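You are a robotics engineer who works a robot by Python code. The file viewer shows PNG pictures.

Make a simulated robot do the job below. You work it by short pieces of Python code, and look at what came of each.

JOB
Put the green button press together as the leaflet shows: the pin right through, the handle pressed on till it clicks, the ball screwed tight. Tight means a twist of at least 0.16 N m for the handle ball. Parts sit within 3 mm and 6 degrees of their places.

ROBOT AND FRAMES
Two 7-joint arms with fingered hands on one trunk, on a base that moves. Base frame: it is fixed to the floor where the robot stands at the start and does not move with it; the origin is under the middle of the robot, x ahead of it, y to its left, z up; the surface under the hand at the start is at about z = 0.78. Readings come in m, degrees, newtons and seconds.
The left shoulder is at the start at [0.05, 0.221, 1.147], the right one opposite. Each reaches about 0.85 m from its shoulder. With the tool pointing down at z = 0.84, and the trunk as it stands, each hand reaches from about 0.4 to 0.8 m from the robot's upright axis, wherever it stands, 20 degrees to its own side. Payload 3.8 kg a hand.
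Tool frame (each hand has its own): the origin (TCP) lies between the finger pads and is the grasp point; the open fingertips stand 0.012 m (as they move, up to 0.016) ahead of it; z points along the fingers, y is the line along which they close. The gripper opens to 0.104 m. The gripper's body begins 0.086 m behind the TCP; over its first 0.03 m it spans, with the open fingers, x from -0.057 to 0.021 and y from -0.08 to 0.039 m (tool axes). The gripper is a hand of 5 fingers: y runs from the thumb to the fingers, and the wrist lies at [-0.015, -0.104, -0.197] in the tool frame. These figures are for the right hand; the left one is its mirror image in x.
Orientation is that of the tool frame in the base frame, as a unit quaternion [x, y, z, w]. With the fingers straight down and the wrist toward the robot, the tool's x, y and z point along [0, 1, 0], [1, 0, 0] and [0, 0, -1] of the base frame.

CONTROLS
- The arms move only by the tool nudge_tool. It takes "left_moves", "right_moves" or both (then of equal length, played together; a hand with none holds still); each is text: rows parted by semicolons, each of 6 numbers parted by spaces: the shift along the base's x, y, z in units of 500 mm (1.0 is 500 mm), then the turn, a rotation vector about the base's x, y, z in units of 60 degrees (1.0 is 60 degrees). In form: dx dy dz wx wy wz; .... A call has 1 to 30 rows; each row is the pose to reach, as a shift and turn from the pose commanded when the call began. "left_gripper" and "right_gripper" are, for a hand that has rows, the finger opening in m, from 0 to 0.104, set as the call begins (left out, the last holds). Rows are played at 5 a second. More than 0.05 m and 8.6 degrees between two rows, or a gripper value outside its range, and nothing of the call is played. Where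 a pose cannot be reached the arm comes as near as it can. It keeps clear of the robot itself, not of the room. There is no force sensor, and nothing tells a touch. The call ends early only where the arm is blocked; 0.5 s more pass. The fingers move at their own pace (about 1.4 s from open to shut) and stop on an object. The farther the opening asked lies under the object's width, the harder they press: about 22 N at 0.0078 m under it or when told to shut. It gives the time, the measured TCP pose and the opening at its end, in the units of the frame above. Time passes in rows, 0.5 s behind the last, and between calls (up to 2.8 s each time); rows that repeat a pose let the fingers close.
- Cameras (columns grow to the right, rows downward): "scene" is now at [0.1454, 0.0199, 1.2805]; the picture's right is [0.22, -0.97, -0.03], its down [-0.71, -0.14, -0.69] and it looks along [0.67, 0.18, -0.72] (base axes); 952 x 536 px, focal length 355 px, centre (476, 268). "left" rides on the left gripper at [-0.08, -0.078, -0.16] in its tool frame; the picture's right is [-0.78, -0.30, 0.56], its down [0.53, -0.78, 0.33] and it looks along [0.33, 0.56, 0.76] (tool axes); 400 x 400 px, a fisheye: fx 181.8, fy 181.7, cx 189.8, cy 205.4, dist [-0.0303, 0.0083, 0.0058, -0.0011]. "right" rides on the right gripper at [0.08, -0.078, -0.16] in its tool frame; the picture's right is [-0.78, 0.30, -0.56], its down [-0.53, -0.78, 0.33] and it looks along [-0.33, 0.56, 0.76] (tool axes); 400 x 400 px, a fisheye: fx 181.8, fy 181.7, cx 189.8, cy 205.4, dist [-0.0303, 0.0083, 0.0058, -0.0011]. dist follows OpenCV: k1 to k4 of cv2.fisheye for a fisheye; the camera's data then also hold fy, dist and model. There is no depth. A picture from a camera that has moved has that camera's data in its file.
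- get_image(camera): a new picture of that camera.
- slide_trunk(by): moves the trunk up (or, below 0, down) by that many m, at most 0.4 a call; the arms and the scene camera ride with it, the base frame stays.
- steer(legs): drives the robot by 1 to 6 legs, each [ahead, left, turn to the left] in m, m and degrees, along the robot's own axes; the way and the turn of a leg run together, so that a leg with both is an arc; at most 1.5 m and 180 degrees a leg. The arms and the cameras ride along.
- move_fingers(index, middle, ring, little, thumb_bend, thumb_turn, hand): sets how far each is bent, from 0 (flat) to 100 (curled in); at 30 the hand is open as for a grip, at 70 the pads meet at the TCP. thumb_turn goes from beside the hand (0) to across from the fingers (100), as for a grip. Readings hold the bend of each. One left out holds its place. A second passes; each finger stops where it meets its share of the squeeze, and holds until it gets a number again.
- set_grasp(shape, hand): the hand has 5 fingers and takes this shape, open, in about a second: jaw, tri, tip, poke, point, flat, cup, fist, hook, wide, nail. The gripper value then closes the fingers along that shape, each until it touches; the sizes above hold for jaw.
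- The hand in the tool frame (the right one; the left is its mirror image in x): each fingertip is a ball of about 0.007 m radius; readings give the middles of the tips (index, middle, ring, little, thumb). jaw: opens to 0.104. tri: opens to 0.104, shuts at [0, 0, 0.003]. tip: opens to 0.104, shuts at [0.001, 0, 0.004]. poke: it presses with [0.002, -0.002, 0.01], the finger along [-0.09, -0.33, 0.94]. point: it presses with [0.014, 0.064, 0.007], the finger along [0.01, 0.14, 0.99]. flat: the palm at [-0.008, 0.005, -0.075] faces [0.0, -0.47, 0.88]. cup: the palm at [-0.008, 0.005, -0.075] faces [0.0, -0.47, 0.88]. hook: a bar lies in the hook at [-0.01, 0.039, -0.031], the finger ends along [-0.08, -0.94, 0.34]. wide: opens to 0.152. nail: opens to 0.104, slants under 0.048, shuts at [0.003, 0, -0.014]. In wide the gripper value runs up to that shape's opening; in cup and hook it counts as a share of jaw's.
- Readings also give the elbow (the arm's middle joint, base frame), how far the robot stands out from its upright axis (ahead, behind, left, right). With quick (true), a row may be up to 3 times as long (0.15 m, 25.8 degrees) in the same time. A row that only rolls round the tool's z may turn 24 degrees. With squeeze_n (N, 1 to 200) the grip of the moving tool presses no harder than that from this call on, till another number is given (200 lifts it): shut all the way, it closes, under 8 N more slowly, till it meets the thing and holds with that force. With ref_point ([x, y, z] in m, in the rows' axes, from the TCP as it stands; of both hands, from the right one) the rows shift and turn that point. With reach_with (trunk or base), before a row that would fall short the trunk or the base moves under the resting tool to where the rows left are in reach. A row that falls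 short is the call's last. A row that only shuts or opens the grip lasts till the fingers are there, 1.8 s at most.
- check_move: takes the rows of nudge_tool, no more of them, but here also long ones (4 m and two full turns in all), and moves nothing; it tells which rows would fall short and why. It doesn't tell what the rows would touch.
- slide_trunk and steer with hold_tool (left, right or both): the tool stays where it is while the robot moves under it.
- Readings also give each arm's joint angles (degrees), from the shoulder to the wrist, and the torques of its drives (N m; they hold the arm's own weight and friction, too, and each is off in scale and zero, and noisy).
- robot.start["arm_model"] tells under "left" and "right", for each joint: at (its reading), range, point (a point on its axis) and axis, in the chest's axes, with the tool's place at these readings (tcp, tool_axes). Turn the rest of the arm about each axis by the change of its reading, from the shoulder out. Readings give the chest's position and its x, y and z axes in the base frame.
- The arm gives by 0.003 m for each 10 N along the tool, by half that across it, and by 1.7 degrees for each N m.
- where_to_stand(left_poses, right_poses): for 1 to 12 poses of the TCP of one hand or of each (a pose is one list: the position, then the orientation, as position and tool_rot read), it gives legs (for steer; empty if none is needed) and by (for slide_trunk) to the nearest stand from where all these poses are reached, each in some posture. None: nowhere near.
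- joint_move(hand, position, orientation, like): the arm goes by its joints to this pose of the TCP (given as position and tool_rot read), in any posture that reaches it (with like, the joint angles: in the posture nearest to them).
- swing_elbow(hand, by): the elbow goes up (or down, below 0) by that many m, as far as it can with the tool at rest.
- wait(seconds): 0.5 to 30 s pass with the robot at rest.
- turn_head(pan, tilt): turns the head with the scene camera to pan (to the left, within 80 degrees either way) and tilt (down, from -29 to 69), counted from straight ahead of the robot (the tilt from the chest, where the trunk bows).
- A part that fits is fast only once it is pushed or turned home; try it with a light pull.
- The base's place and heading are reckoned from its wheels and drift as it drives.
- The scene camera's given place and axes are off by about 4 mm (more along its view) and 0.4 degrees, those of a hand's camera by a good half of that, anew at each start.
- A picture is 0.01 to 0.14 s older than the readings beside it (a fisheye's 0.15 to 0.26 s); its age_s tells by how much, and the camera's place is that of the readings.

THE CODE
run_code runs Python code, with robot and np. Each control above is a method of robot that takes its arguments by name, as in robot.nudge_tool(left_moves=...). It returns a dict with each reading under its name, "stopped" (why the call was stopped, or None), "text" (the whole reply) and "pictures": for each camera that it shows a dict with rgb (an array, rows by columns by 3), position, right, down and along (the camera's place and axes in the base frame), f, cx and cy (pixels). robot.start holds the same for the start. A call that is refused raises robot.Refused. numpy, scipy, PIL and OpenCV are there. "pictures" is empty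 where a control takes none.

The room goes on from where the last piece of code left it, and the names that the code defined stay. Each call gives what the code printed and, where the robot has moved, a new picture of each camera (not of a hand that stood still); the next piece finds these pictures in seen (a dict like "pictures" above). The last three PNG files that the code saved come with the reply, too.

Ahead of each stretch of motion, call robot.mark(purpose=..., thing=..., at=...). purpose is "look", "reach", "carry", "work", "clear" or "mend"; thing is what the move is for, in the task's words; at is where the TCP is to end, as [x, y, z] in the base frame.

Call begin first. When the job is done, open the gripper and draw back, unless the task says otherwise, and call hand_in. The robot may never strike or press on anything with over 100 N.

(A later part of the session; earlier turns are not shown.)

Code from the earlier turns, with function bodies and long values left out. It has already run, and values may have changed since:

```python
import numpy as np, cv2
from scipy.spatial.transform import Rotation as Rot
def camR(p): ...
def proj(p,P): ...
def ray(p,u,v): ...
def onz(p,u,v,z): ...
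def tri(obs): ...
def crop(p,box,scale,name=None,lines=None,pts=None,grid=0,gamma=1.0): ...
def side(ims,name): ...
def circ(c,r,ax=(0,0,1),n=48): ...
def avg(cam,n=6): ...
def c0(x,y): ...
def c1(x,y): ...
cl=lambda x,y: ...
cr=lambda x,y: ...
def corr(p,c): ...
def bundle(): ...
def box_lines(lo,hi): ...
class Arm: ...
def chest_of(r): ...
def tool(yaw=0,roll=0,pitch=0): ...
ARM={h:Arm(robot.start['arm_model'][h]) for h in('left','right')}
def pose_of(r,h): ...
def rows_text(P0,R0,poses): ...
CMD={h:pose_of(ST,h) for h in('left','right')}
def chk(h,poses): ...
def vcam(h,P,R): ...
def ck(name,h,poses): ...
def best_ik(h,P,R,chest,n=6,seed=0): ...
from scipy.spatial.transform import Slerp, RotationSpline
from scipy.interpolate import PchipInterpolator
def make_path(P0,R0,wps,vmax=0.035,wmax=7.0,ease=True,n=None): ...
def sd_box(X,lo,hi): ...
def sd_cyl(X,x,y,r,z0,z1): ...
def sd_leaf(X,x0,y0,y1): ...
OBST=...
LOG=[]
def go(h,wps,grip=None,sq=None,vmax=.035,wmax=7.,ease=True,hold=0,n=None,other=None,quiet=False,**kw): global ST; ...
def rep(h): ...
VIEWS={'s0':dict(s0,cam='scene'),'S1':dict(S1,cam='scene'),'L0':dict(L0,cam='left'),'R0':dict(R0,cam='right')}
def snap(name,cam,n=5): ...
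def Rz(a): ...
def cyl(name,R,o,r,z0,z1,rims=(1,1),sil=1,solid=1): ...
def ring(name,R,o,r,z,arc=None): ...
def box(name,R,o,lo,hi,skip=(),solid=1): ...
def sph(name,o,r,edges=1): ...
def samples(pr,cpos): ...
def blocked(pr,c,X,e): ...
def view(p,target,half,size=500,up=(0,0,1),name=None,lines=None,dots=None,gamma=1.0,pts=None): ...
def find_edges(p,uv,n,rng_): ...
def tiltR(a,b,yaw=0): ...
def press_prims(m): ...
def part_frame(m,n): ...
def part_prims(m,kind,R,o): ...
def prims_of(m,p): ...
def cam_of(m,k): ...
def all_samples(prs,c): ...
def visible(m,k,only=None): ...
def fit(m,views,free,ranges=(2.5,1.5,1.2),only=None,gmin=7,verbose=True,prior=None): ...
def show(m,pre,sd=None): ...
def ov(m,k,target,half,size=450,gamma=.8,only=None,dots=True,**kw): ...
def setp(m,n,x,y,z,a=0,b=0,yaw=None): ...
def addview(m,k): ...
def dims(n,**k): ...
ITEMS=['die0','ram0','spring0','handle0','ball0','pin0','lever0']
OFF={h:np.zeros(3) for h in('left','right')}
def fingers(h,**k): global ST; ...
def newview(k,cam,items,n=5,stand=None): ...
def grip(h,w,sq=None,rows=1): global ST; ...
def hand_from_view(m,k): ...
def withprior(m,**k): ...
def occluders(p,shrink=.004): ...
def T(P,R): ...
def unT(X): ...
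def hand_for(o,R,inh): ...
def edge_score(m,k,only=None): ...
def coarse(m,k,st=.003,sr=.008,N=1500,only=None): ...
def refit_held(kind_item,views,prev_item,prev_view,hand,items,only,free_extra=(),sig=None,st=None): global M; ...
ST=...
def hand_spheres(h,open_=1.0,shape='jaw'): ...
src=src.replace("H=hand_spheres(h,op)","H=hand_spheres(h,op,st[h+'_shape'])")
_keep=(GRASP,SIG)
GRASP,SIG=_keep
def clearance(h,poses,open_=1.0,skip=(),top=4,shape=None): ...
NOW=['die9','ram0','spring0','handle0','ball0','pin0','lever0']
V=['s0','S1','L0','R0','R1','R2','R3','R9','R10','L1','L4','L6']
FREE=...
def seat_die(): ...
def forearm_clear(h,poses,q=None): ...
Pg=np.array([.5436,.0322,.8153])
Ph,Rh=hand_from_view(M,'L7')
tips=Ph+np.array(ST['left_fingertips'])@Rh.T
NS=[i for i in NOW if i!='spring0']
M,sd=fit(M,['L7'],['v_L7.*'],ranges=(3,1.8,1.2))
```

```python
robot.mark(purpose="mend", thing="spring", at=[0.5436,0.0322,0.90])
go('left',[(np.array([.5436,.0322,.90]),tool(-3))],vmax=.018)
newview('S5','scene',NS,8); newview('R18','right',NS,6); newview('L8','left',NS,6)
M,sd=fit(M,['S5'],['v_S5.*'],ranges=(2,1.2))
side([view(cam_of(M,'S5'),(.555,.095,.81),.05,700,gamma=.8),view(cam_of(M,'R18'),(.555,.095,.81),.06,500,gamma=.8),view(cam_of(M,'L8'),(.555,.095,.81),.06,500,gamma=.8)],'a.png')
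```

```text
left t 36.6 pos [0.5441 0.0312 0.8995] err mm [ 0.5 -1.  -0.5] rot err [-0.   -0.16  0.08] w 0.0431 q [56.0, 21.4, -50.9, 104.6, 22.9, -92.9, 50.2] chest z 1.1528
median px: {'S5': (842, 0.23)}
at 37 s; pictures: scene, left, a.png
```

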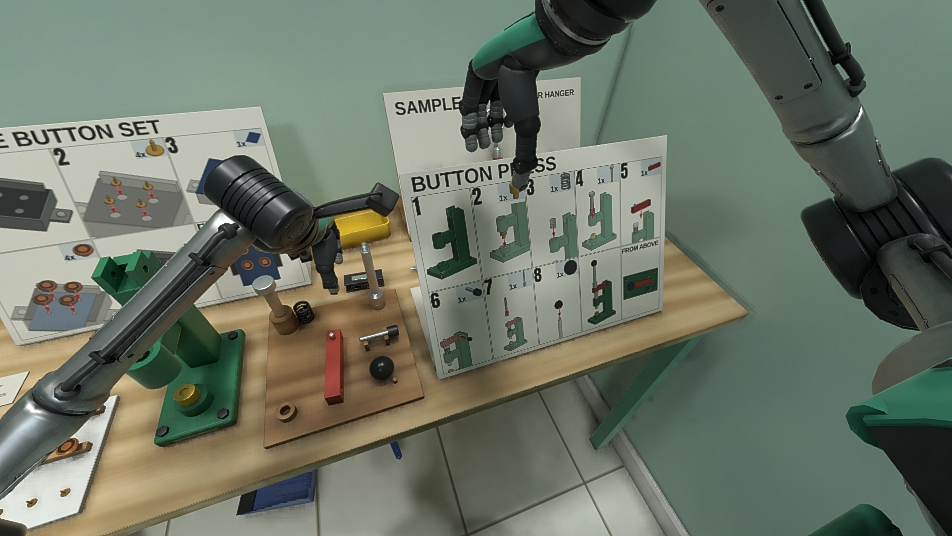

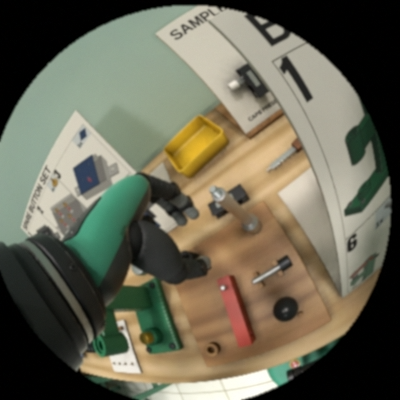

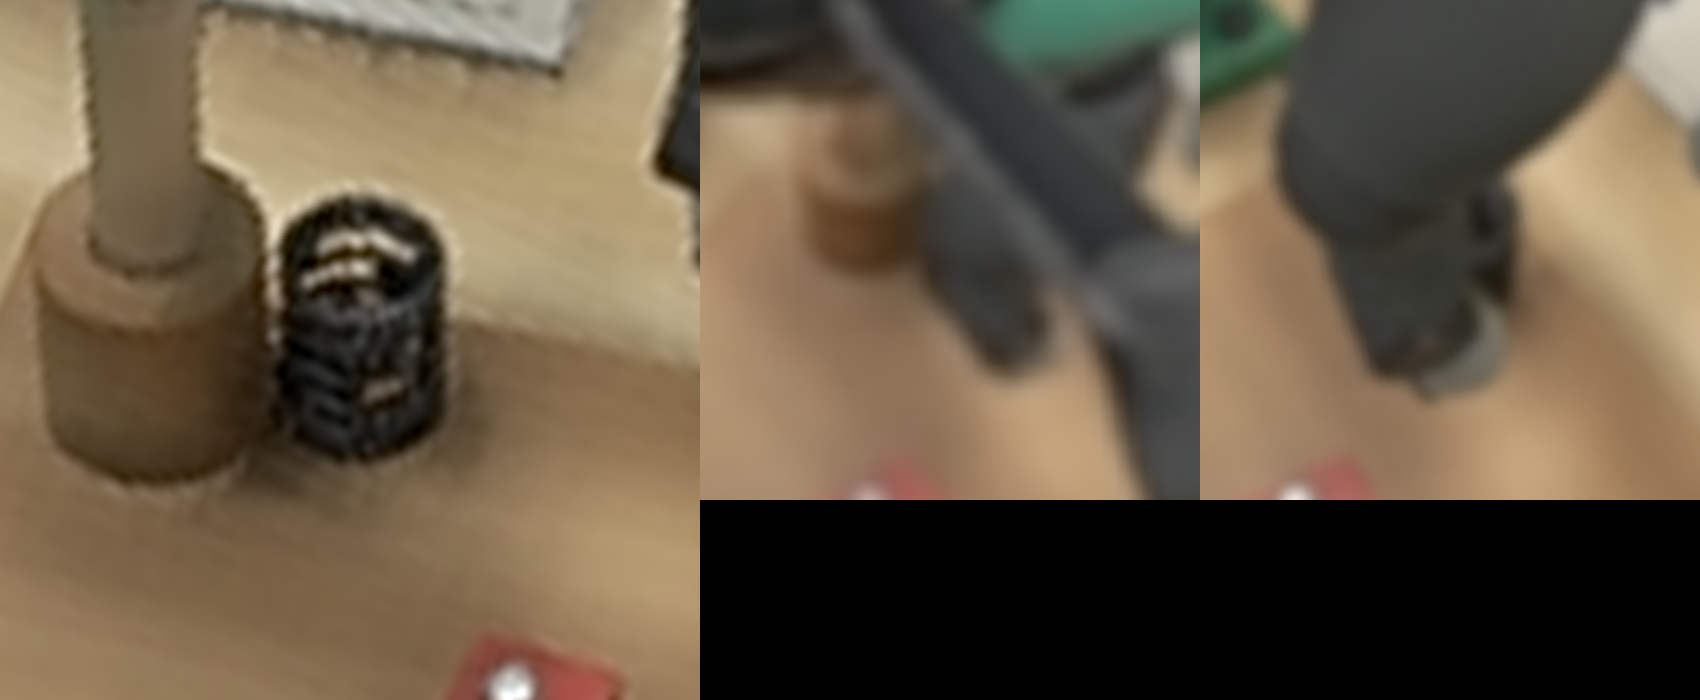

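```python
setp(M,'spring1',.562,.094,M['spring0.z']); VIEWS['S5']['items'].append('spring1'); SIG.update({'spring1.z':1e-5,'spring1.a':1e-4,'spring1.b':1e-4})
M,sd=fit(M,['S5'],['spring1.*'],ranges=(3,2,1.2),only=['spring']); show(M,['spring1'],sd)
OBST['spring']=lambda X:sd_cyl(X,M['spring1.x'],M['spring1.y'],.012,.78,.822)
NOW=['die9','ram0','spring1','handle0','ball0','pin0','lever0']
Rr=tool(40); w=[((.548,.065,.925),tool(14)),((.5539,.126,.922),Rr),((.5539,.126,.8945),Rr)]
pl=make_path(*CMD['left'],w,vmax=.02); print(len(pl),clearance('left',pl,.45),forearm_clear('left',pl[::3]))
robot.mark(purpose="reach", thing="ram", at=[0.554,0.125,0.8945])
if clearance('left',pl,.45)[0][1]>=4:
    go('left',w,vmax=.02,grip=.05)
    newview('L9','left',NOW); M=coarse(M,'L9',st=.001,sr=.003,N=300); M,sd=fit(M,['L9'],['v_L9.*'],ranges=(1.8,1.2))
    Ph,Rh=hand_from_view(M,'L9'); print(Ph); tips=Ph+np.array(ST['left_fingertips'])@Rh.T; print((tips[[0,1,4]]-[M['ram0.x'],M['ram0.y'],M['ram0.z']])@Rh*1000)
    side([ov(M,'L9',(.555,.115,.85),.075,700,pts=list(tips))],'a.png')
```

```text
median px: {'S5': (91, 0.18)}
spring1 x=562.4(0.3) y=95.3(0.2) z=790.6(0.0) a=0.0(0.0) b=-0.0(0.0)
10 [('ram', 9, 9), ('column', 28, 9), ('handle', 40, 0), ('arm', 44, 9)] (np.float64(0.09), 'column', 3, array([  55.,   21.,  -47.,  100.,   10., -112.,   77.]))
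left t 38.9 pos [0.5536 0.1248 0.8943] err mm [-0.3 -1.2 -0.2] rot err [ 0.1  -0.05  0.05] w 0.0489 q [55.8, 21.5, -48.4, 100.1, 11.4, -112.4, 78.6] chest z 1.1528
coarse L9 3.914 -> 4.454 [ 4.1  2.4 -2.1 -1.8 -3.5 -3. ]
median px: {'L9': (705, 0.34)}
[0.5546 0.1255 0.8985]
[[ -7.4525  30.3943   1.5992]
 [ 10.3475  32.5943   2.9992]
 [  0.8475 -32.9057   1.0992]]
at 39 s; pictures: scene, left, a.png
```

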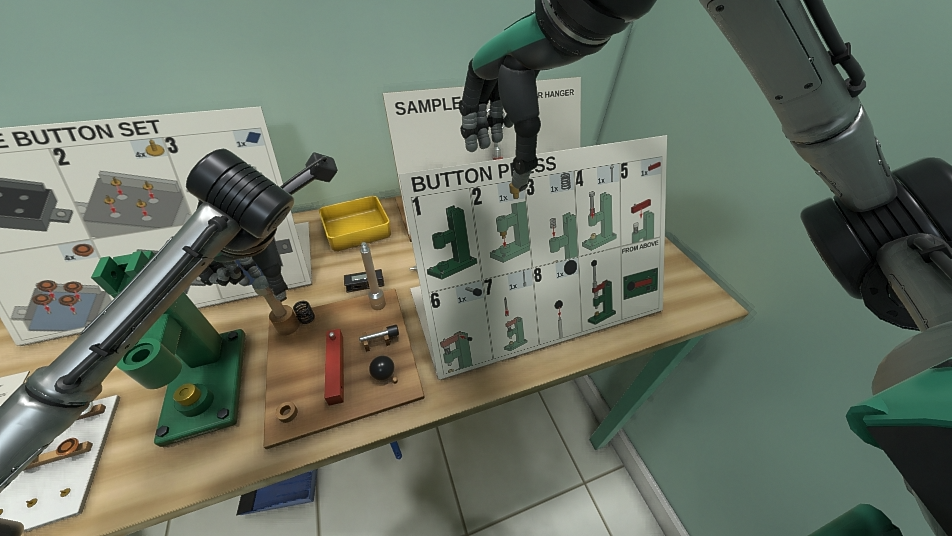

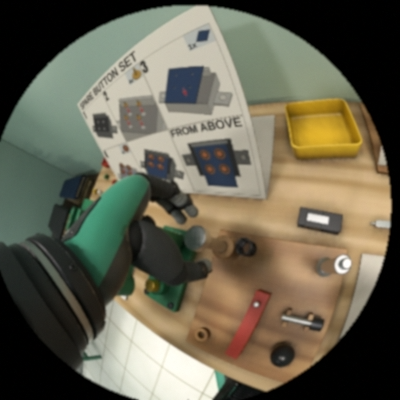

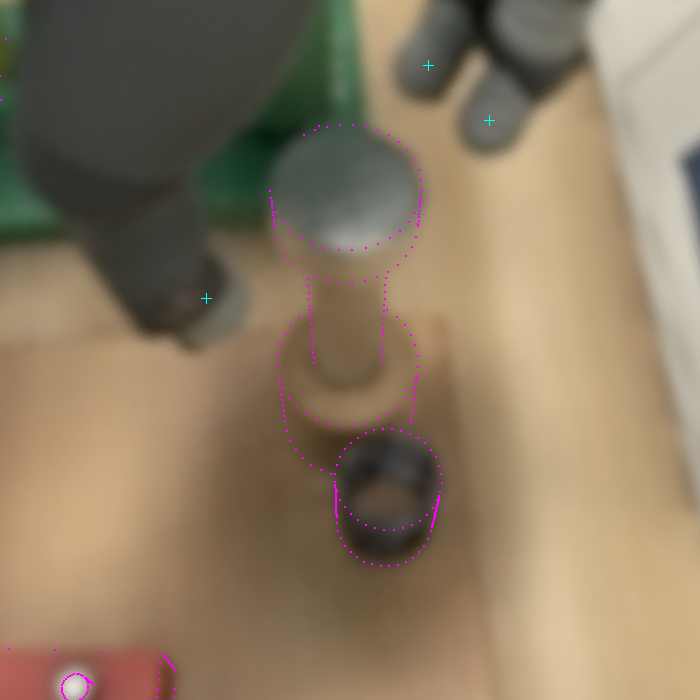

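```python
ST=robot.wait(seconds=0.5); rep('left')
newview('L10','left',NOW); print(VIEWS['L9']['position'],VIEWS['L10']['position'],VIEWS['L10']['age_s'])
M=coarse(M,'L10',st=.001,sr=.003,N=300); M,sd=fit(M,['L10'],['v_L10.*'],ranges=(1.8,1.2))
Ph,Rh=hand_from_view(M,'L10'); print(Ph); tips=Ph+np.array(ST['left_fingertips'])@Rh.T; print((tips[[0,1,4]]-[M['ram0.x'],M['ram0.y'],M['ram0.z']])@Rh*1000)
```

```text
left t 39.4 pos [0.5534 0.1247 0.8945] err mm [-0.5 -1.3 -0. ] rot err [ 0.1  -0.05  0.05] w 0.0489 q [55.8, 21.5, -48.4, 100.2, 11.4, -112.4, 78.6] chest z 1.1528
[0.5449 0.0133 1.0537] [0.5447 0.0133 1.0539] 0.25
coarse L10 3.981 -> 4.407 [ 3.1  0.4 -0.7 -0.  -2.1  0.5]
median px: {'L10': (722, 0.33)}
[0.5547 0.1257 0.8944]
[[ -7.3552  30.5362   5.706 ]
 [ 10.4448  32.7362   7.106 ]
 [  0.9448 -32.7638   5.206 ]]
at 39 s; pictures: scene
```

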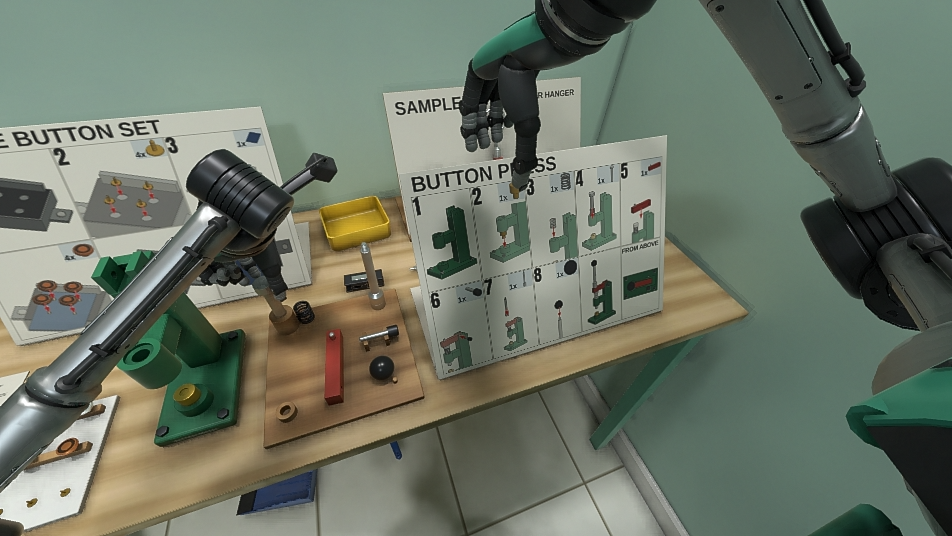

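```python
grip('left',0.0,sq=20)
newview('L11','left',NOW); VIEWS['L11']['held']='ram0'
M,sd=fit(M,['L11'],['v_L11.*'],ranges=(2.5,1.8,1.2)); print(hand_from_view(M,'L11')[0])
side([ov(M,'L11',(.555,.12,.86),.06,600)],'a.png')
```

```text
left t 40.9 pos [0.5536 0.1248 0.8946] err mm [-0.3 -1.2  0.1] rot err [ 0.1  -0.05  0.05] w 0.0182 q [55.8, 21.5, -48.4, 100.2, 11.4, -112.4, 78.6] chest z 1.1528
  bend [64.0, 64.0, 96.0, 96.0, 61.0, 100.0] tips [[-0.0094, 0.0141, 0.0047], [0.0089, 0.0152, 0.0037], [0.0251, -0.0066, -0.056], [0.0354, -0.0082, -0.0622], [0.0, -0.021, 0.0038]] tq [17.7, -1.2, 5.3, 2.54, -0.58, 0.2, -0.04] None
median px: {'L11': (712, 0.35)}
[0.5549 0.1257 0.8951]
at 41 s; pictures: scene, left, a.png
```

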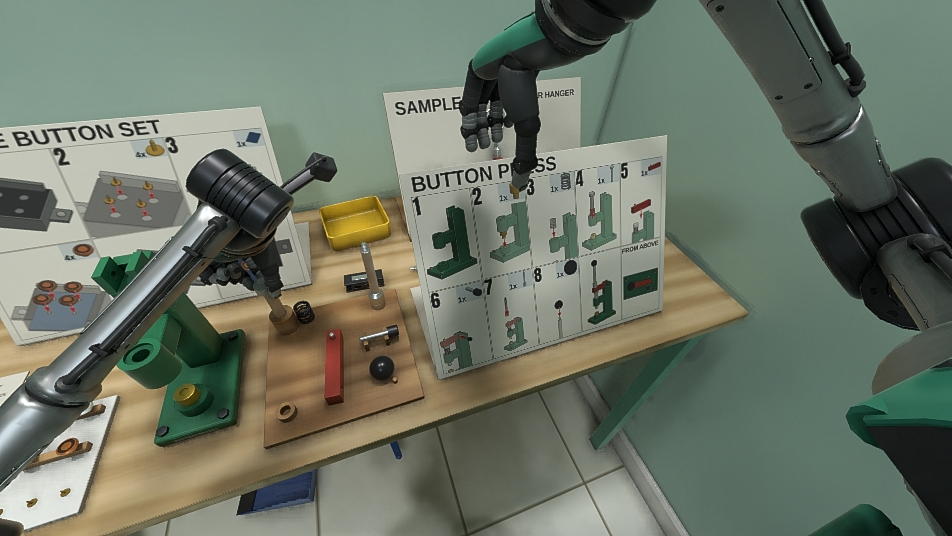

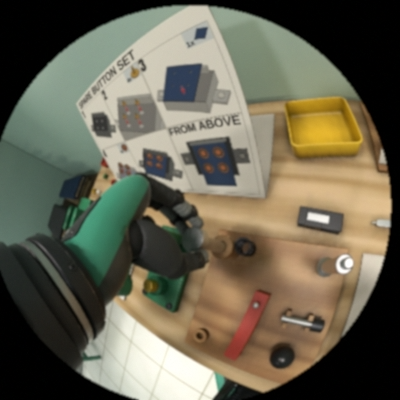

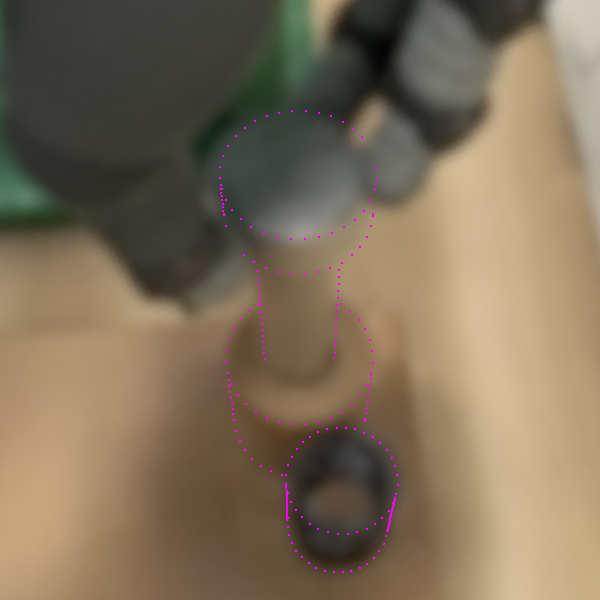

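```python
def make_path(P0,R0,wps,vmax=0.035,wmax=7.0,ease=True,n=None):
    Ps=np.array([P0]+[np.asarray(w[0],float) for w in wps]); Rs=Rot.from_matrix([R0]+[w[1] for w in wps])
    seg=[max(np.linalg.norm(Ps[i+1]-Ps[i])/(w[2] if len(w)>2 else vmax),np.degrees((Rs[i+1]*Rs[i].inv()).magnitude())/wmax,1e-3) for i,w in enumerate(wps)]
    t=np.r_[0,np.cumsum(seg)]; fp=PchipInterpolator(t,Ps) if len(t)>2 else (lambda x:Ps[0]+(Ps[1]-Ps[0])*(np.asarray(x)/t[1])[:,None])
    sl=Slerp(t,Rs); N=n or max(1,int(np.ceil(t[-1]+(2 if ease and t[-1]>1.5 else 0))))
    while True:
        v=np.ones(N)
        if ease and N>=3: v[0]=.55; v[-1]=.22; v[-2]=.62
        tt=np.clip(np.cumsum(v)/v.sum()*t[-1],0,t[-1]); P=fp(tt); R=sl(tt)
        dP=np.linalg.norm(np.diff(np.r_[[P0],P],axis=0),axis=1).max()
        RR=Rot.from_matrix(np.r_[[R0],R.as_matrix()]); dR=np.degrees((RR[1:]*RR[:-1].inv()).magnitude()).max()
        if dP<0.048 and dR<8.4: break
        N+=1
    return list(zip(P,R.as_matrix()))
def pair_clear(pl,pr,ol=.5,orr=.5,extraL=None,extraR=None,sl=None,sr=None):
    A=hand_spheres('left',ol,sl or ST['left_shape']); B=hand_spheres('right',orr,sr or ST['right_shape'])
    if extraL is not None: A=np.r_[A,extraL]
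    if extraR is not None: B=np.r_[B,extraR]
    d=[(np.linalg.norm((a[0]+A[:,:3]@a[1].T)[:,None]-(b[0]+B[:,:3]@b[1].T)[None],axis=2)-A[:,3,None]-B[None,:,3]).min() for a,b in zip(pl,pr)]
    return round(min(d)*1000),int(np.argmin(d))
def held_clear(poses,S,skip=(),top=3):
    out={}
    for i,(P,R) in enumerate(poses):
        W=np.asarray(P)+S[:,:3]@R.T
        for k,f in OBST.items():
            if k in skip: continue
            d=(f(W)-S[:,3]).min()
            if k not in out or d<out[k][0]: out[k]=(d,i)
    return [(k,round(d*1000),i) for k,(d,i) in sorted(out.items(),key=lambda t:t[1][0])[:top]]
OBST['ram']=lambda X:sd_cyl(X,M['ram0.x'],M['ram0.y'],.017,.78,.8235)
RAMS=np.array([[0,0,z,.008] for z in np.linspace(.01,.097,8)])
P0=CMD['left'][0]
wL=[(P0+[0,0,.04],Rr,.012),((.52,.14,1.0),tool(35)),((.465,.235,1.06),tool(28)),((.45,.40,1.06),tool(15))]
Rs_=tool(22,-15)
wR=[((.455,-.16,1.10),tool(10,0),.002),((.52,-.03,1.03),tool(16,-8)),((.558,.093,.93),Rs_),((.561,.0945,.875),Rs_,.02)]
pl=make_path(*CMD['left'],wL); pr=make_path(*CMD['right'],wR,n=len(pl)); print(len(pl),len(pr))
print(clearance('left',pl,.2),held_clear(pl[6:],RAMS),clearance('right',pr,.5,shape='tri'),pair_clear(pl,pr,.2,.5,RAMS,sr='tri'))
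print(clearance('right',[((.5613,.095,z),Rs_) for z in(.86,.84,.816)],.4,shape='tri'),clearance('right',[((.455,.2335,z),tool(90,-15)) for z in(.97,.944)],.4,shape='tri'))
o=robot.check_move(left_moves=rows_text(*CMD['left'],pl),right_moves=rows_text(*CMD['right'],pr)); print(o['text'].split('\n')[0])
ck('r','right',[((.52,-.03,1.03),tool(16,-8)),((.5613,.095,.816),Rs_),((.47,.15,.96),tool(70,-15)),((.455,.2335,.944),tool(90,-15))])
```

```text
16 19
[('column', 27, 4), ('arm', 44, 0), ('ram', 61, 0), ('spring', 65, 0)] [('guide', 30, 2), ('column', 33, 2), ('arm', 33, 2)] [('leaf', 9, 8), ('ram', 42, 18), ('spring', 44, 18), ('lever', 56, 18)] (64, 9)
[('ram', 7, 2), ('spring', 8, 2), ('tray', 15, 2), ('table', 21, 2)] [('guide', 10, 1), ('column', 14, 1), ('arm', 16, 1), ('die', 101, 1)]
Traceback (most recent call last):
  File "code55", line 40, in <module>
    o=robot.check_move(left_moves=rows_text(*CMD['left'],pl),right_moves=rows_text(*CMD['right'],pr)); print(o['text'].split('\n')[0])
Refused: give rows for one hand, or as many for the one as for the other
at 41 s; pictures: none, as the robot has not moved
```

```python
def both(wL,wR,vl=.035,vr=.035):
    n=max(len(make_path(*CMD['left'],wL,vl)),len(make_path(*CMD['right'],wR,vr)))
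    while True:
        pl=make_path(*CMD['left'],wL,vl,n=n); pr=make_path(*CMD['right'],wR,vr,n=n)
        if len(pl)==len(pr): return pl,pr
        n=max(len(pl),len(pr))
def play(pl=None,pr=None,gl=None,gr=None,hold=1,**kw):
    global ST
    a={}
    for h,p,g in(('left',pl,gl),('right',pr,gr)):
        if p is None: continue
        p=p+[p[-1]]*hold; a[h+'_moves']=rows_text(*CMD[h],p)
        if g is not None: a[h+'_gripper']=g
    r=robot.nudge_tool(**a,**kw); ST=r; LOG.append({k:v for k,v in r.items() if k!='pictures'})
    if r['stopped']: print('STOPPED',r['stopped'])
    for h,p in(('left',pl),('right',pr)):
        if p is not None: CMD[h]=p[-1]; rep(h)
    return r
def okay(pl=None,pr=None):
    a={h+'_moves':rows_text(*CMD[h],p) for h,p in(('left',pl),('right',pr)) if p is not None}
    t=robot.check_move(**a)['text'].split('\n')[0]; print(t[:400]); return t.startswith('every')
wR=[((.455,-.15,1.10),tool(10,0),.007),((.51,-.01,1.05),tool(16,-8)),((.558,.093,.93),Rs_),((.561,.0945,.875),Rs_,.025)]
pl,pr=both(wL,wR); c1_=clearance('right',pr,.5,shape='tri'); pc=pair_clear(pl,pr,.2,.5,RAMS,sr='tri'); print(len(pl),c1_,pc,held_clear(pl[7:],RAMS))
ck('r','right',[((.52,-.03,1.03),tool(16,-8)),((.5613,.095,.816),Rs_),((.47,.15,.96),tool(70,-15)),((.455,.2335,.944),tool(90,-15))])
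if okay(pl,pr) and c1_[0][1]>15 and pc[0]>30:
    robot.mark(purpose="reach", thing="spring", at=[0.561,0.095,0.816])
    ST=robot.set_grasp(shape='tri',hand='right')
    play(pl,pr,gr=.044); print(ST['left_fingertips'],ST['right_fingertips'])
```

```text
17 [('leaf', 31, 6), ('ram', 42, 16), ('spring', 44, 16), ('lever', 56, 16)] (-1, 8) [('guide', 31, 2), ('column', 33, 1), ('arm', 33, 2)]
r : right hand would fall short: row 2, 3, 4 (row 2: the arm would meet the other arm; short by 0.171 m and 6.0 degrees; the last pose is in reach with the trunk moved by -0.05 m; with reach_with the robot looks for a place from which the rows are in reach)
every row is in reach
at 41 s; pictures: scene
```

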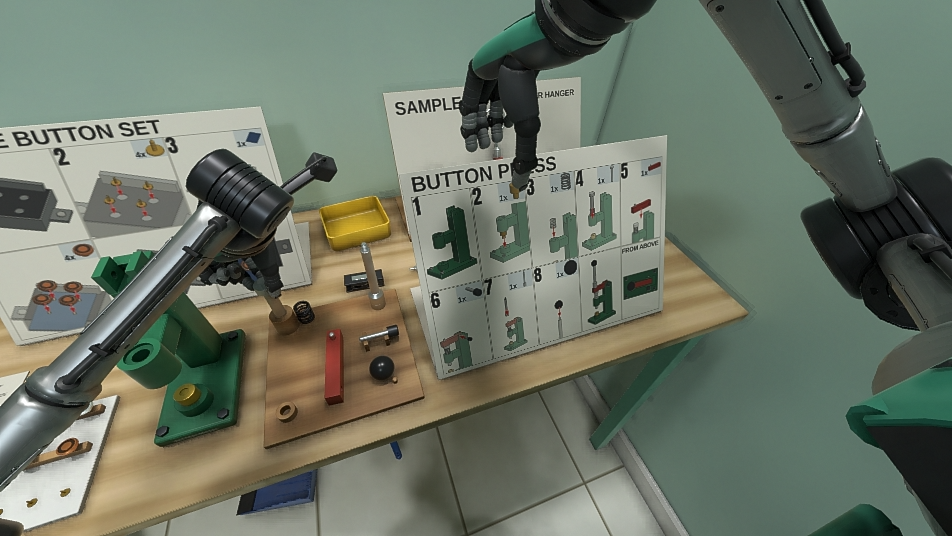

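```python
def stagger(wL,wR,dl=0,dr=0,vl=.035,vr=.035):
    pl=[CMD['left']]*dl+make_path(*CMD['left'],wL,vl); pr=[CMD['right']]*dr+make_path(*CMD['right'],wR,vr); n=max(len(pl),len(pr))
    return pl+[pl[-1]]*(n-len(pl)),pr+[pr[-1]]*(n-len(pr))
wR=[((.51,-.01,1.05),tool(16,-8)),((.558,.093,.93),Rs_),((.561,.0945,.875),Rs_,.025)]
pl,pr=stagger(wL,wR,dr=7); c1_=clearance('right',pr,.5,shape='tri'); pc=pair_clear(pl,pr,.2,.5,RAMS,sr='tri'); print(len(pl),c1_,pc)
if okay(pl,pr) and c1_[0][1]>15 and pc[0]>30:
    robot.mark(purpose="reach", thing="spring", at=[0.561,0.095,0.816])
    ST=robot.set_grasp(shape='tri',hand='right')
    play(pl,pr,gr=.044); print(ST['left_fingertips'],ST['right_fingertips'])
```

```text
22 [('leaf', 30, 10), ('ram', 42, 21), ('spring', 44, 21), ('lever', 56, 21)] (113, 10)
every row is in reach
left t 47.2 pos [0.4497 0.3979 1.06  ] err mm [-0.3 -2.1  0. ] rot err [-0.07 -0.09  0.21] w 0.0148 q [87.4, 94.4, -59.7, 121.9, 76.0, -78.9, 43.4] chest z 1.1519
right t 47.2 pos [0.562  0.093  0.8766] err mm [ 1.  -1.5  1.6] rot err [ 0.1  -0.04  0.05] w 0.044 q [80.2, 5.5, -81.6, 81.1, 33.8, -80.5, 48.7] chest z 1.1519
[[-0.0077, 0.0141, 0.0045], [0.0089, 0.0152, 0.0037], [0.0253, -0.0047, -0.0656], [0.0371, -0.0045, -0.0716], [0.0001, -0.0192, 0.0028]] [[0.0081, 0.0292, 0.0046], [-0.0097, 0.0305, 0.0037], [-0.0257, -0.0065, -0.0547], [-0.0357, -0.0088, -0.0617], [0.0004, -0.03, 0.0026]]
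at 47 s; pictures: scene, right, left
```

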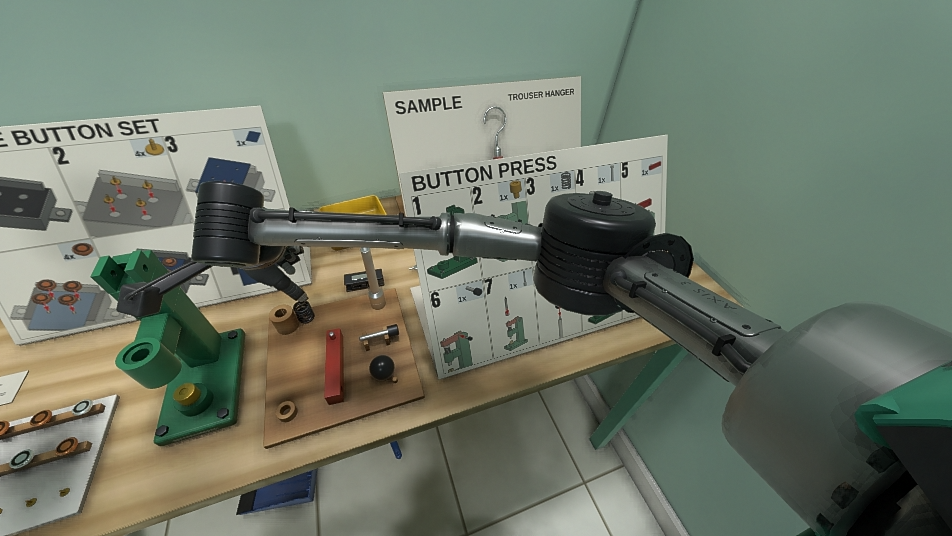

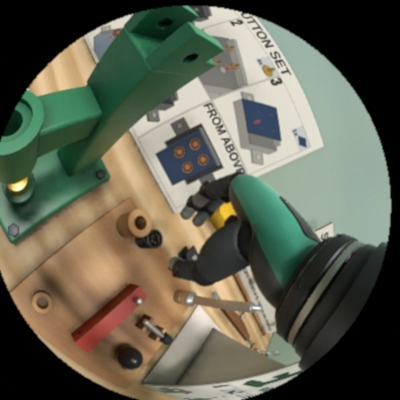

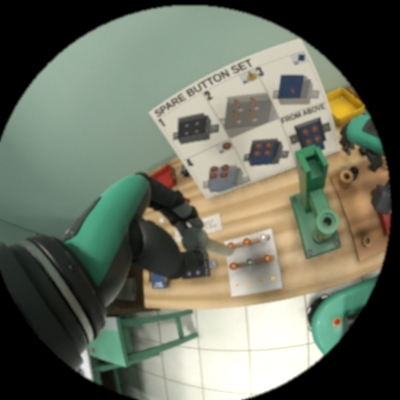

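```python
src=open('lib.py').read()
src=src.replace("""        if k.startswith('v_'): return""","""        if k.startswith('v_') and k[2:].split('.')[0] in STALE: return .005 if k[-1] in'012' else .003
        if k.startswith('v_'): return""")
src=src.replace("""        if n=='ram0': out.append(cyl('ramholder',R,o,m['hold.rr'],m['tray.z']-o[2],m['tray.z']+m['hold.rh']-o[2]))""","")
src=src.replace("""    out=press_prims(m)
""","""    out=press_prims(m)+[cyl('ramholder',np.eye(3),np.array([m['hold.x'],m['hold.y'],m['tray.z']]),m['hold.rr'],0,m['hold.rh'])]
""")
open('lib.py','w').write(src); _keep=(GRASP,SIG,make_path); exec(src); GRASP,SIG,make_path=_keep
STALE={'R1','R2','R3','R8','R9','R10','L1','L6','L7','L9'}
M['hold.x'],M['hold.y']=M['ram0.x'],M['ram0.y']
NOW=['die9','spring1','handle0','ball0','pin0','lever0']
newview('R19','right',NOW); newview('L12','left',NOW); newview('S6','scene',NOW)
M=coarse(M,'R19',st=.001,sr=.003,N=400); M=coarse(M,'L12',st=.001,sr=.003,N=300); M,sd=fit(M,['R19','L12','S6'],['v_R19.*','v_L12.*','v_S6.*'],ranges=(2,1.3)); show(M,['v_R19','v_L12'])
VIEWS['R14']['drop']=['die','diestem']
V=['s0','S1','S6','L0','R0','R1','R2','R3','R9','R14','R19','L4','L6','L10','L12']
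for k in('die9.x','die9.y','die9.z'): SIG[k]=.001
SIG['spring1.z']=.002
def FREEALL(V,items): return ['p.*','pd.*','tray.*','hold.*','scene.*','left.*','right.*','died.r','died.h','ramd.r','ramd.h','ramd.rs','springd.*','handled.*','balld.*','pind.*','leverd.*']+[n+'.*' for n in items]+['v_%s.*'%k for k in V]
SIG['die9.a']=SIG['die9.b']=.002
M,sd=fit(M,V,FREEALL(V,ITEMS+['spring1','die9']),ranges=(1.6,1.2)); show(M,['p','pd','spring1','springd','die9','left','right','scene','v_R19','v_L12','v_L4','v_L10','v_R14'])
Ph,Rh=hand_from_view(M,'R19'); print(Ph,CMD['right'][0]); tips=Ph+np.array(ST['right_fingertips'])@Rh.T
side([ov(M,'R19',(.53,.225,.975),.045,700),ov(M,'R19',(.56,.1,.83),.06,700,pts=list(tips))],'a.png')
```

```text
coarse R19 4.338 -> 4.879 [-1.8  0.   0.3  0.4 -0.2  1.4]
coarse L12 3.906 -> 4.09 [-0.7  2.6 -1.3 -0.5 -0.2  0.7]
median px: {'R19': (871, 0.29), 'L12': (603, 0.22), 'S6': (976, 0.19)}
v_R19 c0=-1.3 c1=-0.2 c2=1.8 c3=0.4 c4=-0.3 c5=1.4
v_L12 c0=-0.4 c1=2.0 c2=-0.5 c3=-0.2 c4=-0.2 c5=0.9
median px: {'s0': (1430, 0.16), 'S1': (1410, 0.16), 'S6': (983, 0.16), 'L0': (1202, 0.32), 'R0': (1331, 0.23), 'R1': (1252, 0.19), 'R2': (822, 0.24), 'R3': (569, 0.29), 'R9': (679, 0.25), 'R14': (381, 0.28), 'R19': (849, 0.21), 'L4': (384, 0.19), 'L6': (624, 0.25), 'L10': (722, 0.24), 'L12': (591, 0.21)}
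p x=454.8 y=234.4 z=815.7 yaw=0.3
pd rb=18.7 zb=-18.0 rh=6.3 rg=19.9 g0=64.0 g1=108.1 rr=13.7 rbo=8.2 g2=103.9 aw=13.1 a0=69.8 a1=100.9 c0=58.4 c1=104.5 c2=90.0 c3=88.7 cw=18.8 sw=10.7 zf=149.2 zt=176.0 zk=163.3 hx=74.1 hz=162.0 hr=4.3 b0=-39.0 b1=112.0 bw=44.0
spring1 x=561.8 y=95.5 z=791.1 a=-0.0 b=-0.0
springd r=12.3 h=30.6
die9 x=454.6 y=234.6 z=830.6 a=0.0 b=-0.0
left c0=2.2 c1=4.0 c2=2.7 c3=1.3 c4=-0.3 c5=0.8
right c0=1.4 c1=1.2 c2=-2.9 c3=1.0 c4=0.1 c5=1.4
scene c0=1.2 c1=-1.2 c2=-4.1 c3=-3.1 c4=-0.1 c5=-1.1
v_R19 c0=-0.1 c1=-0.4 c2=1.4 c3=0.3 c4=0.2 c5=0.4
v_L12 c0=0.1 c1=0.7 c2=0.4 c3=-0.3 c4=0.2 c5=0.4
v_L4 c0=-0.5 c1=-0.7 c2=1.5 c3=0.3 c4=-0.1 c5=-0.7
v_L10 c0=1.4 c1=0.6 c2=-0.3 c3=-0.3 c4=-0.3 c5=0.2
v_R14 c0=-0.5 c1=1.0 c2=0.0 c3=-0.8 c4=0.2 c5=0.6
[0.5613 0.0935 0.8745] [0.561  0.0945 0.875 ]
at 47 s; pictures: a.png
```

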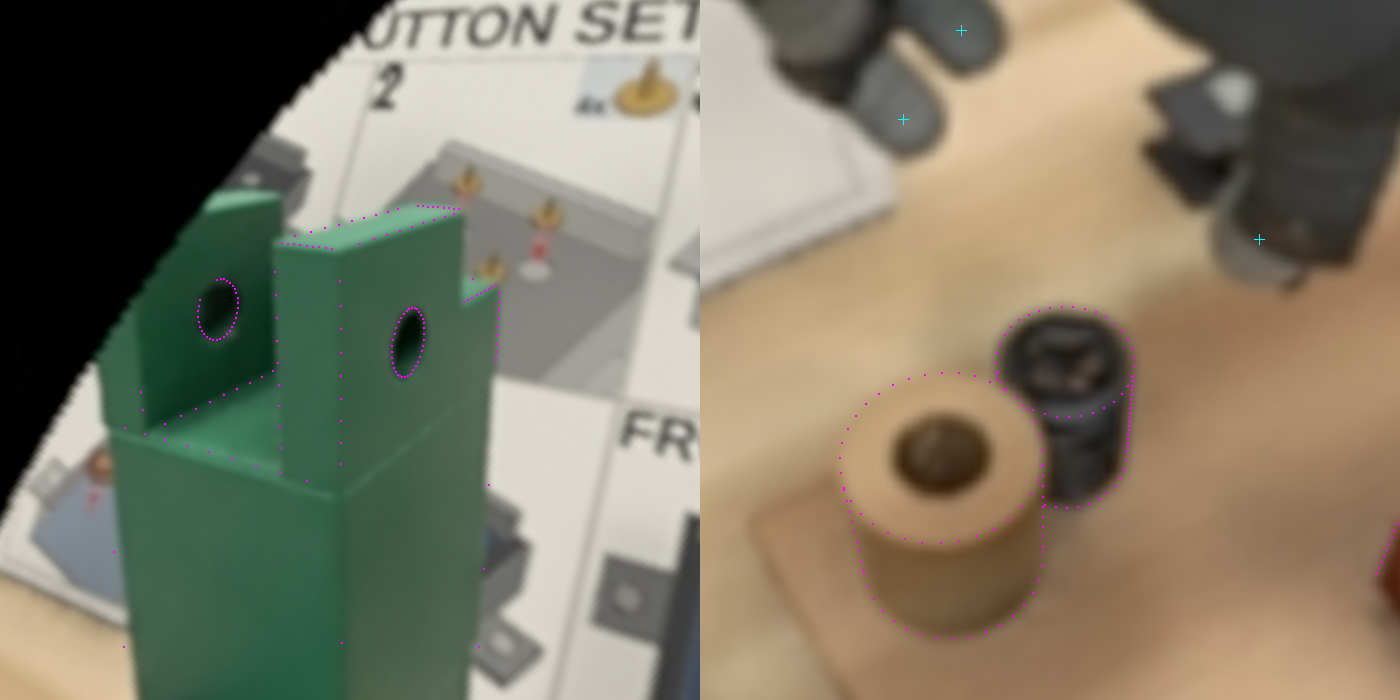

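```python
src=open('lib.py').read().replace("box('column',R,o,(g('c0'),-w,g('zb')),(g('c1'),w,g('zf')),skip=('x01','x11','y11'))","box('column',R,o,(g('c0'),-g('cwl'),g('zb')),(g('c1'),g('cwl'),g('zf')),skip=('x01','x11','y11'))")
open('lib.py','w').write(src); _keep=(GRASP,SIG,make_path); exec(src); GRASP,SIG,make_path=_keep; M['pd.cwl']=.0178
ax,ay=M['p.x'],M['p.y']
OFF['right']=np.array([-.0003,.001,.0005]); OFF['left']=np.array([-.0003,.0012,0])
def mv(h,wps,g=None,vmax=.035,hold=1,**kw):
    p=make_path(*CMD[h],wps,vmax); return play(**{'p'+h[0]:p,'g'+h[0]:g},hold=hold,**kw)
def look(k,cam,items,rough=True,n=5,held=None):
    global M
    newview(k,cam,items,n,stand=STAND)
    if held: VIEWS[k]['held']=held
    if rough: M=coarse(M,k,st=.001,sr=.002,N=200)
    M,sd=fit(M,[k],['v_%s.*'%k],ranges=(1.8,1.2))
    if cam!='scene':
        P,R=hand_from_view(M,k); print(k,'hand',P,'minus cmd',((P-CMD[cam][0])*1000).round(1),np.degrees(Rot.from_matrix(R@CMD[cam][1].T).as_rotvec()).round(2)); return P,R
STAND=None
Pg=np.array([M['spring1.x'],M['spring1.y'],.812])-Rs_@[0,.0011,.004]
print(clearance('right',[(Pg,Rs_)],.42),forearm_clear('right',[(Pg,Rs_)]))
mv('right',[(Pg+OFF['right'],Rs_)],vmax=.02)
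Ph,Rh=look('R20','right',NOW); tips=Ph+np.array(ST['right_fingertips'])@Rh.T
side([ov(M,'R20',(.56,.1,.815),.05,500,pts=list(tips))],'a.png')
```

```text
[('ram', 7, 0), ('spring', 9, 0), ('tray', 15, 0), ('table', 21, 0)] (np.float64(0.076), 'column', 0, array([ 76.,   4., -85.,  77.,  29., -75.,  51.]))
right t 48.5 pos [0.5606 0.096  0.8175] err mm [ 0.5 -1.   1.1] rot err [ 0.1  -0.04  0.05] w 0.044 q [75.7, 4.0, -85.7, 76.4, 29.7, -74.6, 51.2] chest z 1.1534
coarse R20 4.209 -> 4.669 [ 2.6 -2.6 -1.7 -1.  -1.3 -0.8]
median px: {'R20': (552, 0.26)}
R20 hand [0.5596 0.0964 0.8183] minus cmd [-0.5 -0.7  1.9] [-0.11 -0.2  -0.04]
at 49 s; pictures: scene, right, a.png
```

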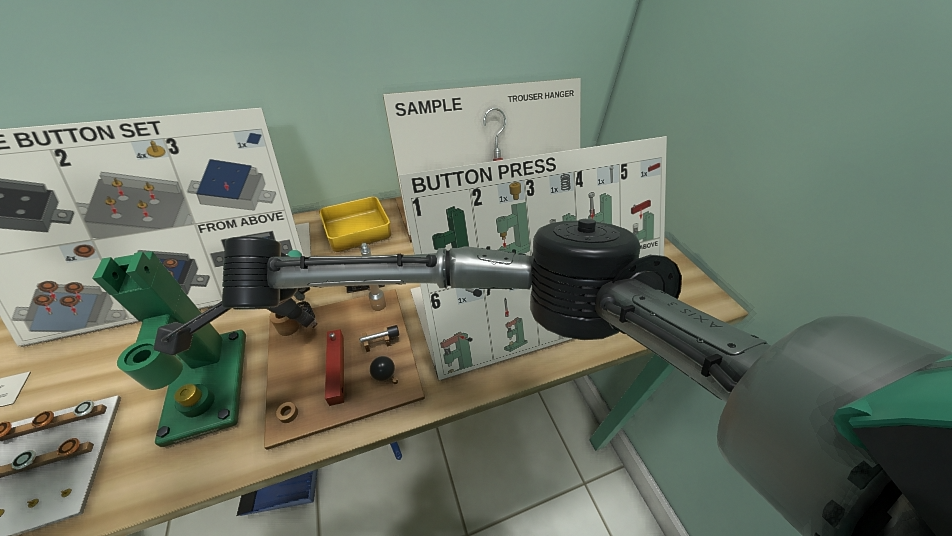

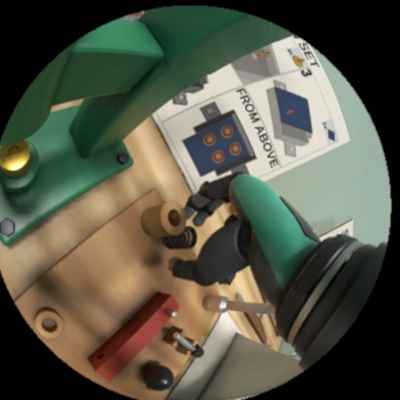

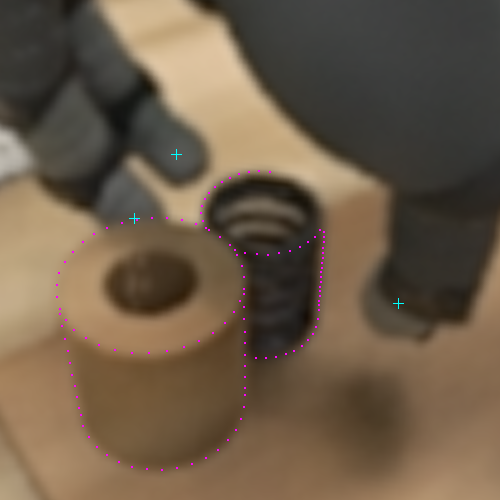

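```python
grip('right',0.0,sq=8)
robot.mark(purpose="carry", thing="spring", at=[0.455,0.2335,0.946])
mv('right',[(CMD['right'][0]+[.001,-.002,.05],Rs_)],vmax=.015); print(ST['right_fingertips'])
NS=[i for i in NOW if i!='spring1']
def carry_item(new,old,old_view,P,R):
    Rq,oq=part_frame(M,old); inh=np.linalg.inv(T(*hand_from_view(M,old_view)))@T(oq,Rq); o_,R_=unT(T(P,R)@inh)
    yaw=np.arctan2(R_[1,0],R_[0,0]); rv=Rot.from_matrix(R_@Rz(-yaw)).as_rotvec()
    setp(M,new,*o_,rv[0],rv[1],yaw=yaw if old+'.yaw' in M else None)
Ph,Rh=look('R21','right',NS,held='spring2'); look('S7','scene',NS,rough=False,held='spring2')
carry_item('spring2','spring1','R20',Ph,Rh); M['spring2.z']+=.001
for k in('R21','S7'): VIEWS[k]['items'].append('spring2')
show(M,['spring2']); o_=part_frame(M,'spring2')[1]+[0,0,.015]
side([ov(M,k,o_,.04,550,gamma=.6) for k in('R21','S7')],'a.png')
```

```text
right t 50.4 pos [0.5607 0.0959 0.818 ] err mm [ 0.6 -1.1  1.6] rot err [ 0.1  -0.04  0.05] w 0.0171 q [75.7, 4.1, -85.7, 76.5, 29.6, -74.7, 51.3] chest z 1.1534
  bend [64.0, 62.0, 98.0, 99.0, 63.0, 100.0] tips [[0.0084, 0.0151, 0.0041], [-0.0089, 0.0172, 0.0042], [-0.0246, -0.0064, -0.0589], [-0.0358, -0.0084, -0.0654], [0.0002, -0.0173, 0.0032]] tq [15.57, -3.72, 8.51, 3.7, -0.52, 0.32, 0.1] None
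right t 52.0 pos [0.5606 0.0938 0.8677] err mm [-0.5 -1.2  1.3] rot err [ 0.1  -0.04  0.05] w 0.0179 q [80.0, 5.2, -82.9, 80.3, 33.6, -79.3, 49.5] chest z 1.1529
[[0.0088, 0.0134, 0.0026], [-0.009, 0.0156, 0.0022], [-0.0252, -0.0043, -0.0651], [-0.0378, -0.0061, -0.0694], [0.0002, -0.0173, 0.0032]]
coarse R21 4.315 -> 4.785 [ 1.4 -0.2 -1.6 -0.4 -1.1 -0.5]
median px: {'R21': (709, 0.24)}
R21 hand [0.5608 0.0948 0.8655] minus cmd [-0.3 -0.2 -0.9] [ 0.05 -0.08 -0.03]
median px: {'S7': (884, 0.19)}
spring2 x=562.9 y=94.0 z=839.3 a=0.2 b=0.1
at 52 s; pictures: scene, right, a.png
```

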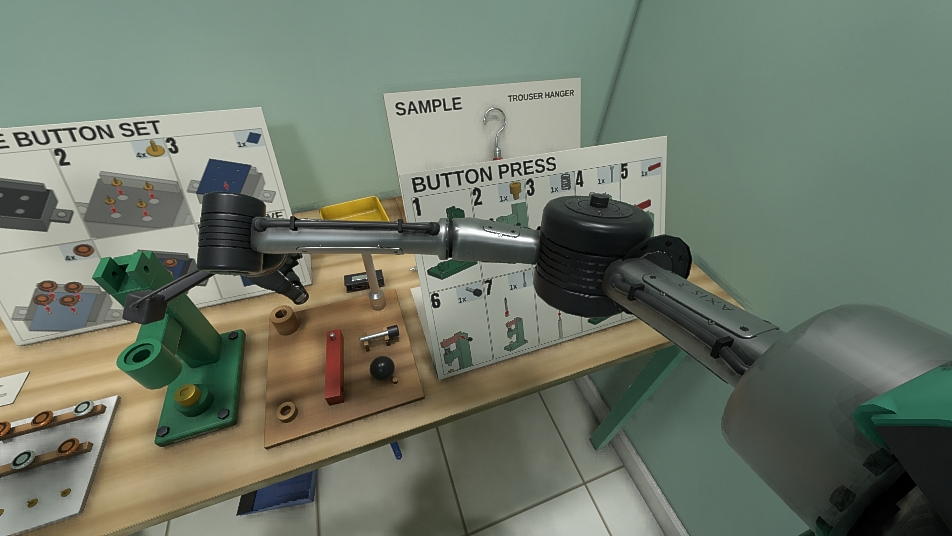

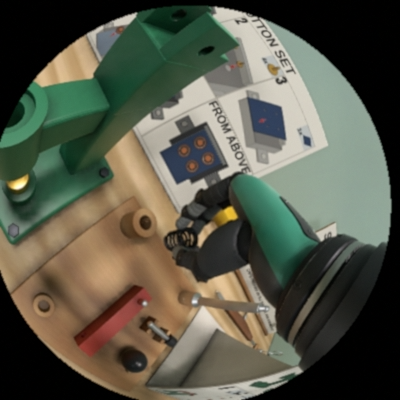

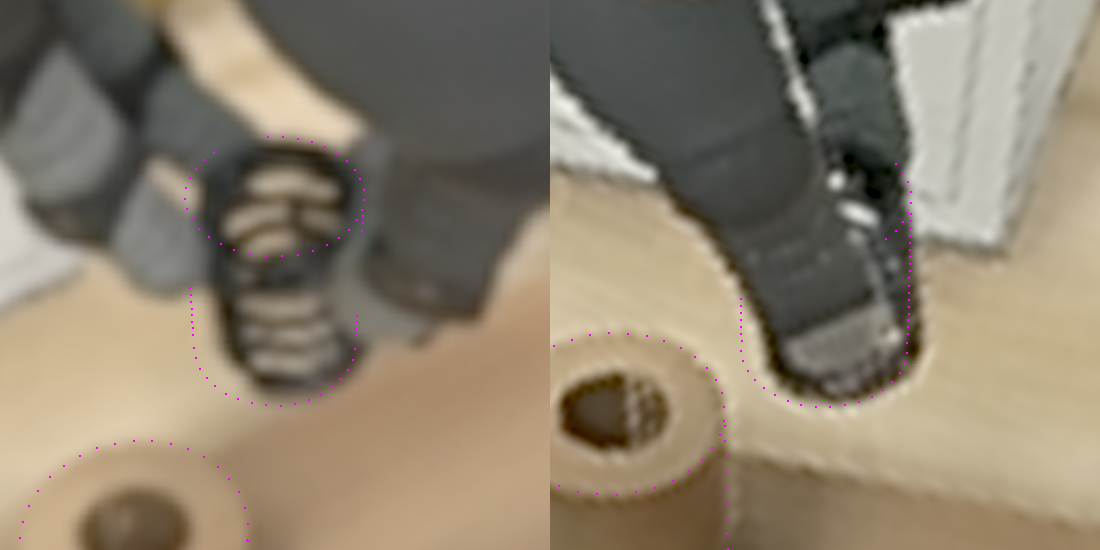

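```python
def fit_item(n,views,only,sxy=.003,sz=.002,sa=.1,ranges=(3,2,1.3),gmin=7,extra=()):
    global M
    SIG.update({n+'.x':sxy,n+'.y':sxy,n+'.z':sz,n+'.a':sa,n+'.b':sa,n+'.yaw':sa})
    M,sd=fit(M,views,[n+'.*']+list(extra),ranges=ranges,only=only,gmin=gmin); show(M,[n]+sorted({e.split('.')[0] for e in extra}),sd)
M['spring2.x']-=.001; M['spring2.y']-=.002; M['spring2.a']=-.05; M['spring2.b']=.04
VIEWS['S7']['shrink']=.001
fit_item('spring2',['R21','S7'],['spring'])
side([ov(M,k,o_,.035,550,gamma=.8) for k in('R21','S7')],'a.png')
Rq,oq=part_frame(M,'spring2'); tips=Ph+np.array(ST['right_fingertips'])@Rh.T; loc=(tips-oq)@Rq; print(np.hypot(loc[:,0],loc[:,1])*1000,loc[:,2]*1000)
```

```text
median px: {'R21': (60, 0.33), 'S7': (42, 0.18)}
spring2 x=561.8(0.4) y=91.1(0.3) z=840.3(0.4) a=-5.4(0.8) b=1.0(1.2)
[16.1785 16.5399 14.3183 25.402  18.0145] [ 21.975   25.679   93.6457 100.036   21.3057]
at 52 s; pictures: a.png
```

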